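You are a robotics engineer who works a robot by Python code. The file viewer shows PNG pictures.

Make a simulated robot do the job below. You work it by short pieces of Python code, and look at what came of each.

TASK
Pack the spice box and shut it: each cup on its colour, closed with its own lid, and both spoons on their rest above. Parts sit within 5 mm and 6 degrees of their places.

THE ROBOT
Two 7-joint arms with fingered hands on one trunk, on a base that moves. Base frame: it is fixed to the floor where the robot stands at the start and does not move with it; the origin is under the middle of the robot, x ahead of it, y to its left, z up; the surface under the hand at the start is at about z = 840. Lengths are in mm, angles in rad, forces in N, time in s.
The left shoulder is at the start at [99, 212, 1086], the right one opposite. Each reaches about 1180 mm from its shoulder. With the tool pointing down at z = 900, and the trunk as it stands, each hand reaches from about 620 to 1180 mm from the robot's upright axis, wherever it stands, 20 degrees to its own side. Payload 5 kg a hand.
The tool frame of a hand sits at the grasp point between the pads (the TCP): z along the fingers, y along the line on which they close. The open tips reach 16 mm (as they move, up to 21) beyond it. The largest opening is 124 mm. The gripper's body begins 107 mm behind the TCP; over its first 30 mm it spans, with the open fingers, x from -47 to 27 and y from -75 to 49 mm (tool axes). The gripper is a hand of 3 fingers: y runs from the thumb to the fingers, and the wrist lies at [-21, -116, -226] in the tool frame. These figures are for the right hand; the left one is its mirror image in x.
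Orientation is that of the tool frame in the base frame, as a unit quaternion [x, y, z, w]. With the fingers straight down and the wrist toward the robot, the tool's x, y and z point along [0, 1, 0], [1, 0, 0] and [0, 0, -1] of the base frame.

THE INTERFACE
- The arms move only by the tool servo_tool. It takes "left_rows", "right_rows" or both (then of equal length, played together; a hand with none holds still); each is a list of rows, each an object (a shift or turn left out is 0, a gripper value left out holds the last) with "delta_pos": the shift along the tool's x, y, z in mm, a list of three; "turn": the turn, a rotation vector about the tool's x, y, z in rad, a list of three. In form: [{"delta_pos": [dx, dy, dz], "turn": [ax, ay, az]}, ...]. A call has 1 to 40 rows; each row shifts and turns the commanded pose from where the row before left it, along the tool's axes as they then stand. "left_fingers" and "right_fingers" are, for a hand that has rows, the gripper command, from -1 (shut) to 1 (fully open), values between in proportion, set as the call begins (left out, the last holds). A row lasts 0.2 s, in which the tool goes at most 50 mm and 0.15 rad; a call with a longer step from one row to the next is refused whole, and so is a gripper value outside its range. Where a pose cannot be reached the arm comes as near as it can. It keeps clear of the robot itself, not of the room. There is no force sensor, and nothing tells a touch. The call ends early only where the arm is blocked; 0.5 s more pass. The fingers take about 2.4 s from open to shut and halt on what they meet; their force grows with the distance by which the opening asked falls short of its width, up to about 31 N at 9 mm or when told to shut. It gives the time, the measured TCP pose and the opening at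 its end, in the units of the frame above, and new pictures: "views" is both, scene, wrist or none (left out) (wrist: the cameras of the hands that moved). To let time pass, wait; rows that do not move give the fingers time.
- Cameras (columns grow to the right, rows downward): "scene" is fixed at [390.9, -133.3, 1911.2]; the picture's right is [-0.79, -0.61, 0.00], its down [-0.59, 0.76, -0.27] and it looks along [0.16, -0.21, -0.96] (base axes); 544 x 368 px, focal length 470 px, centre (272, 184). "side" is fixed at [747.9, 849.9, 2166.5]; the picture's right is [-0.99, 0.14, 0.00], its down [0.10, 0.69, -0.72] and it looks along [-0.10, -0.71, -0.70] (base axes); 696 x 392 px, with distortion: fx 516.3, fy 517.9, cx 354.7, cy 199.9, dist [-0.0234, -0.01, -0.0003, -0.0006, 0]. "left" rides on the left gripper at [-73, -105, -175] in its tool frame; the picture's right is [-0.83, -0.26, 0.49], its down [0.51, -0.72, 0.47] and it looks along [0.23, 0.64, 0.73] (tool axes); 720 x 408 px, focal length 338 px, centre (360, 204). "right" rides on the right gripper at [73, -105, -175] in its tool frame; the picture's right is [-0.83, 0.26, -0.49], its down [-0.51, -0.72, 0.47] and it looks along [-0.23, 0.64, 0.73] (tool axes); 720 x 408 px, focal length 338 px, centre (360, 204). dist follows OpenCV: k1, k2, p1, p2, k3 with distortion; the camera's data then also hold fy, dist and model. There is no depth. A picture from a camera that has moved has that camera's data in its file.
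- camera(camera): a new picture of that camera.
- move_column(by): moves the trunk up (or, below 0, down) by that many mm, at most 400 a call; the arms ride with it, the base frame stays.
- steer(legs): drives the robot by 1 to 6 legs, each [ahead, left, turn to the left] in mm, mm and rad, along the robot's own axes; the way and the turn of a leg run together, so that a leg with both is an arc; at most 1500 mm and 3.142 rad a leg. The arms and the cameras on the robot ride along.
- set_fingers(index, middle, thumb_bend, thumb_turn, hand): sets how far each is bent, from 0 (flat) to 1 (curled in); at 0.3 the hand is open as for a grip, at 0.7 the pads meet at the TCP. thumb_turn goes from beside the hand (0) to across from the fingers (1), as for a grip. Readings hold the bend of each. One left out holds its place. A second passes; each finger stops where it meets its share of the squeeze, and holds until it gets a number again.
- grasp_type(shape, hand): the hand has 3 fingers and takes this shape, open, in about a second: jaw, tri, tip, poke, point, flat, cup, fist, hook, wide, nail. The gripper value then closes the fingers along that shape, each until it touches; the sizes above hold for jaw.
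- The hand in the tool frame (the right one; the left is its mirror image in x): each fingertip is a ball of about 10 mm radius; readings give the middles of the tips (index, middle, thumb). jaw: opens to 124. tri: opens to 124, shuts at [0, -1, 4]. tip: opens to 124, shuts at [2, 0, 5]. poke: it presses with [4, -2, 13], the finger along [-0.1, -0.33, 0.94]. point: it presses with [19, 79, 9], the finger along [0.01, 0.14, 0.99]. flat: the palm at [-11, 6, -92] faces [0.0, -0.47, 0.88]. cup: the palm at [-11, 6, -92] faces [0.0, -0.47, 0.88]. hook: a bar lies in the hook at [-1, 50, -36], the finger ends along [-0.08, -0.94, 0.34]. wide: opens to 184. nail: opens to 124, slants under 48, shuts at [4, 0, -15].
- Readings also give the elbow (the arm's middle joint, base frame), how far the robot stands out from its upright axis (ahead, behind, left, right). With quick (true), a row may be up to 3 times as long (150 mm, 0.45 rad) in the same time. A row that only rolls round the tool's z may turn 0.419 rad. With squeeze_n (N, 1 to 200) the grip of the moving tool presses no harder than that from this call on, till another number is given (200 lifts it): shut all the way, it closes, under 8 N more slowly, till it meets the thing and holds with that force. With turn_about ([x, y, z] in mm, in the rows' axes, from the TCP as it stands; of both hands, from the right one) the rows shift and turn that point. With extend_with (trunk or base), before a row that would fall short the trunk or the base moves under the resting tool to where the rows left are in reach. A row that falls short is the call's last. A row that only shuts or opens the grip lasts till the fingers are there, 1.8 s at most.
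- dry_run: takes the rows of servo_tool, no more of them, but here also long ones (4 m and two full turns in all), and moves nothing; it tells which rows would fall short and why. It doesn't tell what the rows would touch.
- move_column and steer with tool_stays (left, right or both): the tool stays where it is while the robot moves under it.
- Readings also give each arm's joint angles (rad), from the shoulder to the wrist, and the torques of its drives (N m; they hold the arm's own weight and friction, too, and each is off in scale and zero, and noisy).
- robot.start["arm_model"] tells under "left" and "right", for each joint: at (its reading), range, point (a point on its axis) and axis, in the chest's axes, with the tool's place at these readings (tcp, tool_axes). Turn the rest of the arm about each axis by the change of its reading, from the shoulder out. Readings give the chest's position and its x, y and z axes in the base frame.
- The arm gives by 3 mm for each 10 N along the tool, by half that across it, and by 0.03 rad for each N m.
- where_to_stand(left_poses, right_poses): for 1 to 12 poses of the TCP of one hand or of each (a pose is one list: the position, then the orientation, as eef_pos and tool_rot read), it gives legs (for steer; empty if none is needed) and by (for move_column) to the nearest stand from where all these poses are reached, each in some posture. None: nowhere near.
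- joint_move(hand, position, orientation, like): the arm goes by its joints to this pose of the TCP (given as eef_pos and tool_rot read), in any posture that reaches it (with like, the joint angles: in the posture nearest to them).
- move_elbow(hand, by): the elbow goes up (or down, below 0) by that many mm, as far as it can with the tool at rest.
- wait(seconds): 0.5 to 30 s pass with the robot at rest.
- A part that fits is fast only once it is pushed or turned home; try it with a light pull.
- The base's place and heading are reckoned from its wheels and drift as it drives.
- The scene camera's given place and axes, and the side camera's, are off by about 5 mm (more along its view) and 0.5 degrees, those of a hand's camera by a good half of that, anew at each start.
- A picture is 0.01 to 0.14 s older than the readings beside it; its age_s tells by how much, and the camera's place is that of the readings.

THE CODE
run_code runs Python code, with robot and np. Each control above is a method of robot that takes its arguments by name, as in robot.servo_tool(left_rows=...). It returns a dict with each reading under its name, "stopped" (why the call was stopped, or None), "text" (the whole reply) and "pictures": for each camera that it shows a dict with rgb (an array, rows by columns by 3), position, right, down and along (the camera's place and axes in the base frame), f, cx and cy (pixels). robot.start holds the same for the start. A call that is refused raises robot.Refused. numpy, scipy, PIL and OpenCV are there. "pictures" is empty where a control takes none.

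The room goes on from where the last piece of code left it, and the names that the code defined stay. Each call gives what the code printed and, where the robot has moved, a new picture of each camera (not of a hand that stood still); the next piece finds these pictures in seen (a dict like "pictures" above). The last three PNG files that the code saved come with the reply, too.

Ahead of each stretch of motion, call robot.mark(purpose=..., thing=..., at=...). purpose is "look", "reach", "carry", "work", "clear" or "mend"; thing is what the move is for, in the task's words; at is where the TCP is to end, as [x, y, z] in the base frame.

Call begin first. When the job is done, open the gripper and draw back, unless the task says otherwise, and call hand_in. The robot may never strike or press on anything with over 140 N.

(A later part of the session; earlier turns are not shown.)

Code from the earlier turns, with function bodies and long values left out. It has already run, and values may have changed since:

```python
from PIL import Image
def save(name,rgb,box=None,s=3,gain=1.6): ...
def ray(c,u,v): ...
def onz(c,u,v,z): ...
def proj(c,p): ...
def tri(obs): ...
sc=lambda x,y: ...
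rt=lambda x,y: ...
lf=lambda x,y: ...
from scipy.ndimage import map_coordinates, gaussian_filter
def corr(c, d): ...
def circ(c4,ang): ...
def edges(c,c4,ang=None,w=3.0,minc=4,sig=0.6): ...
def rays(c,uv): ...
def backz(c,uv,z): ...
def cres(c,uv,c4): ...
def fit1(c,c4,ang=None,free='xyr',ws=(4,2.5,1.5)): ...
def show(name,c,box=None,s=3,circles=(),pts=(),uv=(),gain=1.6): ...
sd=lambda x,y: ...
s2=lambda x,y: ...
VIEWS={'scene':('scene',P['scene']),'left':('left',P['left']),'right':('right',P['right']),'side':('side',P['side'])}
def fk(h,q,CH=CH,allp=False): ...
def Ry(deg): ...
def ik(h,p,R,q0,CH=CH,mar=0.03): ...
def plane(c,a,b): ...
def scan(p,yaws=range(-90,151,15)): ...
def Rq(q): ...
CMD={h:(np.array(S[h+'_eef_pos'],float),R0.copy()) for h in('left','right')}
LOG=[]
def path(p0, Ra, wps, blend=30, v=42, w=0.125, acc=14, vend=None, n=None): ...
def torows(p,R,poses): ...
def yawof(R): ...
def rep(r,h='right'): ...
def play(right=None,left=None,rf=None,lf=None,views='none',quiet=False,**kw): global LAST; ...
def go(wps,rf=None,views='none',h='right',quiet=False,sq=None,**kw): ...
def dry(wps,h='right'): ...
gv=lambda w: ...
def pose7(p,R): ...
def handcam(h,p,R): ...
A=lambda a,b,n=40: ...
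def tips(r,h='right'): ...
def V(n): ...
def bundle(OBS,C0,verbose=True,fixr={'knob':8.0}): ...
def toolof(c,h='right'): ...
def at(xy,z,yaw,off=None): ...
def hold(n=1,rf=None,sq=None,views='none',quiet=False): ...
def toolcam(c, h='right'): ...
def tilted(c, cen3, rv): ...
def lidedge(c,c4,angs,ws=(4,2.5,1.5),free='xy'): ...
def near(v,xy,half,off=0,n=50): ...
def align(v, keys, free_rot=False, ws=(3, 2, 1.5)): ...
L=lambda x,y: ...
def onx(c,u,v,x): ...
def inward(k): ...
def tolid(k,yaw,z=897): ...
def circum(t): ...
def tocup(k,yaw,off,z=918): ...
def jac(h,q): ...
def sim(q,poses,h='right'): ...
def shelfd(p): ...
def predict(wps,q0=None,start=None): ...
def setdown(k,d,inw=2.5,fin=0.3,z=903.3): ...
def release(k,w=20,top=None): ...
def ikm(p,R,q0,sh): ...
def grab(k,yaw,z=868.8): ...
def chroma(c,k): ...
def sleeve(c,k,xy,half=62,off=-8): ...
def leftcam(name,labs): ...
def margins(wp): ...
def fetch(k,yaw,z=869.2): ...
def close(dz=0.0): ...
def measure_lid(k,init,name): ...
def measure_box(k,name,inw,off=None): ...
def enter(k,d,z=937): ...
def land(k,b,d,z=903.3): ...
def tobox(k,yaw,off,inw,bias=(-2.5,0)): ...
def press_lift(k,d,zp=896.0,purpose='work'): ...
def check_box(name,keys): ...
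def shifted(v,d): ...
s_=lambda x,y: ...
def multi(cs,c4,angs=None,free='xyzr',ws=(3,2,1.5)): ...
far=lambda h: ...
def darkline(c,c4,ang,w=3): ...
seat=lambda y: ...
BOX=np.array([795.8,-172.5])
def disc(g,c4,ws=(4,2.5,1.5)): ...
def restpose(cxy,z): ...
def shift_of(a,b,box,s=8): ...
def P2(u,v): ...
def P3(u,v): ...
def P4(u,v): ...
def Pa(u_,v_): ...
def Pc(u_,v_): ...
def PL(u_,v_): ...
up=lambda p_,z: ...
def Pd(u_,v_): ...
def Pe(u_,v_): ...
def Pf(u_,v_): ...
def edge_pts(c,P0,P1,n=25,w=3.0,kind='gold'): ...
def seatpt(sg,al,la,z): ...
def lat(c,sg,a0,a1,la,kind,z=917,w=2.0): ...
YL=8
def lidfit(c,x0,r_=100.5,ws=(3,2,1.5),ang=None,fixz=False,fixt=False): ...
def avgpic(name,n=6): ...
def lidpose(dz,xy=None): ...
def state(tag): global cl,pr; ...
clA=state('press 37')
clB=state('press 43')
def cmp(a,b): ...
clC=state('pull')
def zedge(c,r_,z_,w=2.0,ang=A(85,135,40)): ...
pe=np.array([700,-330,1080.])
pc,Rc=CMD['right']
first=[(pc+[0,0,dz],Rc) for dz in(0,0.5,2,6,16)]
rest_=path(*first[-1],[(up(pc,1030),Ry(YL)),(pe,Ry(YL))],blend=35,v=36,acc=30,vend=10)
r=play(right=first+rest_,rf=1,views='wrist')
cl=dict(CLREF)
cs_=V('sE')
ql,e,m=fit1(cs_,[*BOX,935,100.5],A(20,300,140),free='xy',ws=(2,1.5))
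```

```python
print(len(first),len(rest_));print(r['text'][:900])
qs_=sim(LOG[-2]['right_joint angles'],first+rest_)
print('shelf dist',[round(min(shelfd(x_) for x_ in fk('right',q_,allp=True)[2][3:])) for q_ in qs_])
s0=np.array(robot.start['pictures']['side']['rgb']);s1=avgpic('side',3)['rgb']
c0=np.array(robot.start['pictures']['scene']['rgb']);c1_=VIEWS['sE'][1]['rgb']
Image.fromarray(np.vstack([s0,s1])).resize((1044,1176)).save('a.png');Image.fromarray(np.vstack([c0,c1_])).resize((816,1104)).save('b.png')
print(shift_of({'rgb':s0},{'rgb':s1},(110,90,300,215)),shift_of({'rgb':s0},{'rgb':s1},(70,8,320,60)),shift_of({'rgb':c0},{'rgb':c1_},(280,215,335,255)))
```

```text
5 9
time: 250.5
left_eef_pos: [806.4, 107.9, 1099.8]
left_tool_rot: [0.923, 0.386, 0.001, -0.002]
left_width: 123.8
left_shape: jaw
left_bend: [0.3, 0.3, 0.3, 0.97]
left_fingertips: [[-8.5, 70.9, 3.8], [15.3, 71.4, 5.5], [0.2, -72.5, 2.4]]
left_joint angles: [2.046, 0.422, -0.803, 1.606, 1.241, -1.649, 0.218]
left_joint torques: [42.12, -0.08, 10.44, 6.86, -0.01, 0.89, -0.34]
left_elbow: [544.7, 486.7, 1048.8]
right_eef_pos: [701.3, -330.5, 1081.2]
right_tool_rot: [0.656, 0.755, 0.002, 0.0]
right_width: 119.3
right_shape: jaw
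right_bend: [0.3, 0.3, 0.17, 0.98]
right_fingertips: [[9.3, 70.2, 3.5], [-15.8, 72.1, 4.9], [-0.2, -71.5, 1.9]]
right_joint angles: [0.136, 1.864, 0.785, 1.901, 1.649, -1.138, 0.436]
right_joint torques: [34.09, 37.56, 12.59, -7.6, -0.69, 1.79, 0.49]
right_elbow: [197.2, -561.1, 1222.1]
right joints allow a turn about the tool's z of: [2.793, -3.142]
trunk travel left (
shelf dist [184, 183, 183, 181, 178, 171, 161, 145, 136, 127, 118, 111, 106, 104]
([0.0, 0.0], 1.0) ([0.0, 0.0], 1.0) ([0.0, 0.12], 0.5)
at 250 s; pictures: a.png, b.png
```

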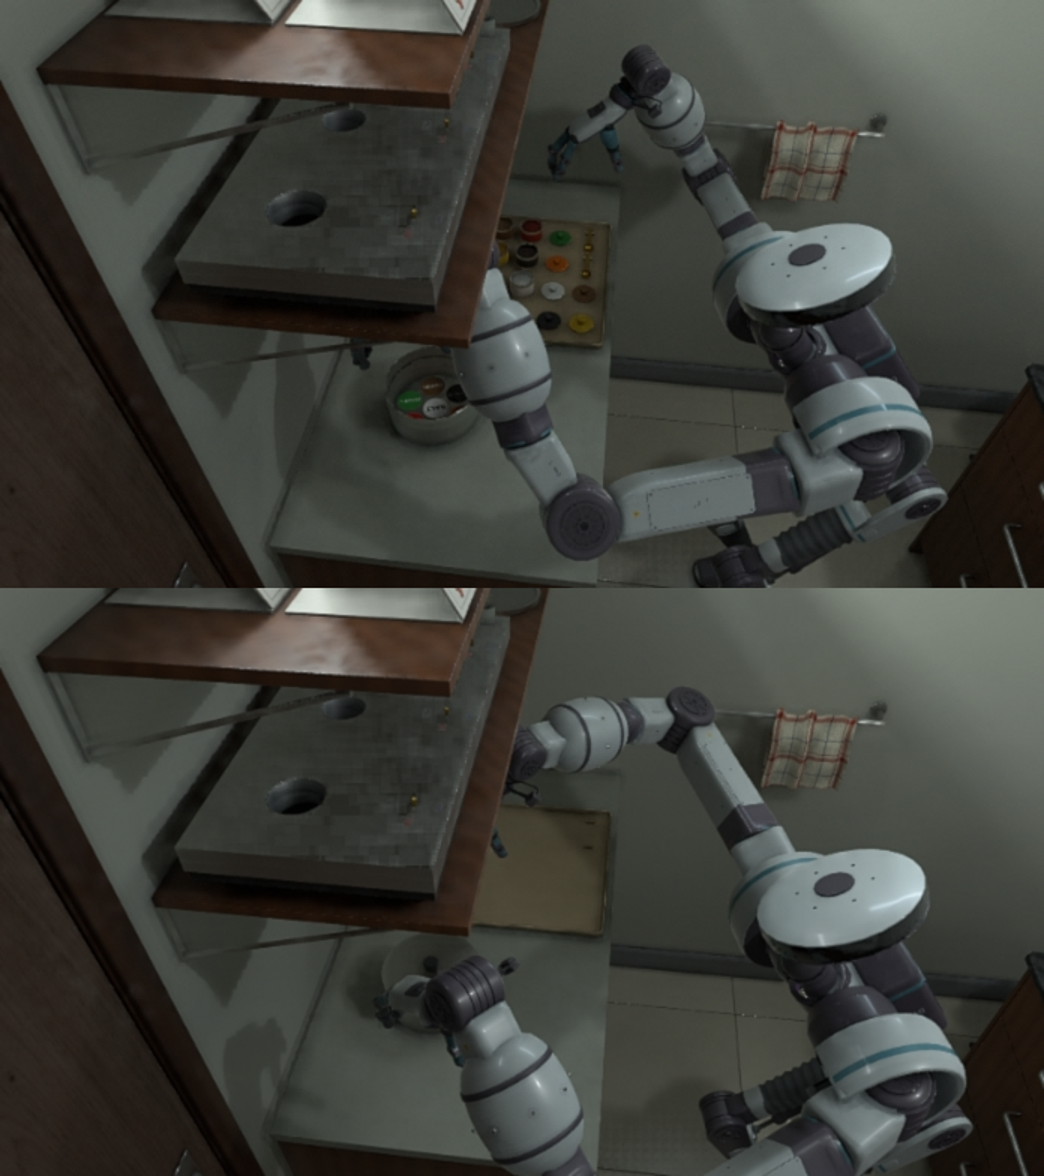

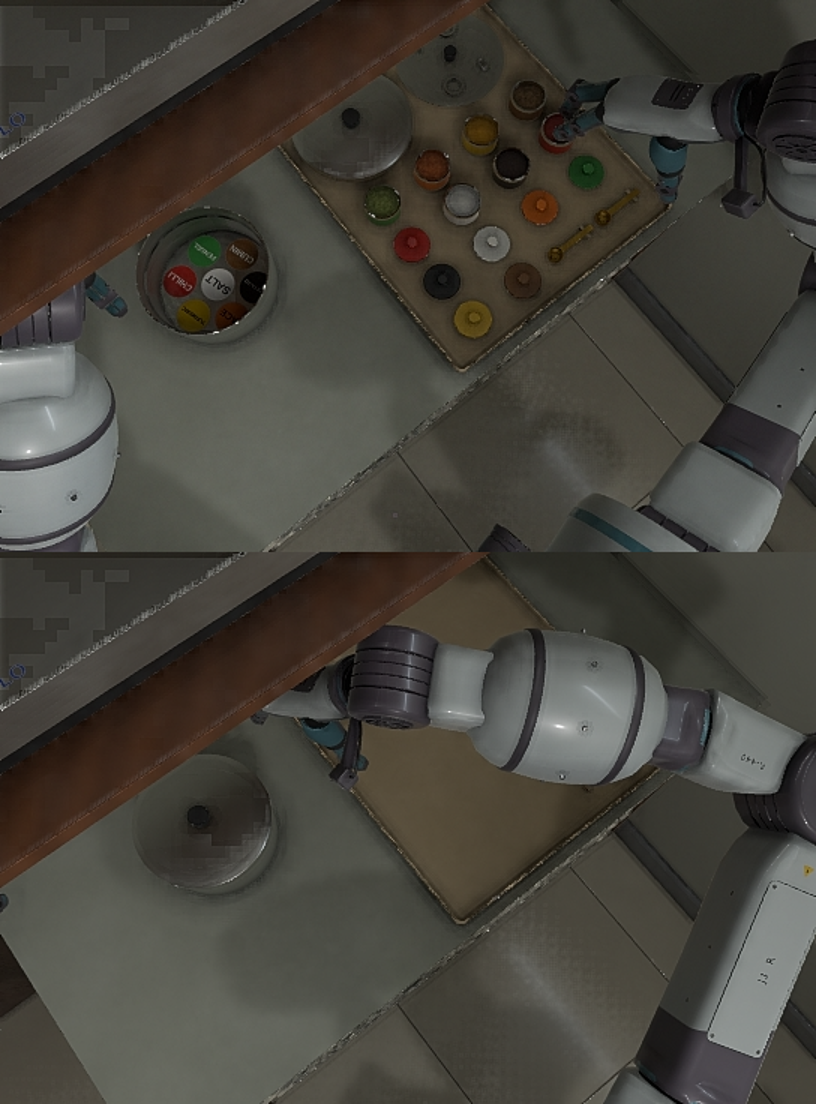

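Request:
hand_in()

```text
Handed in.
```

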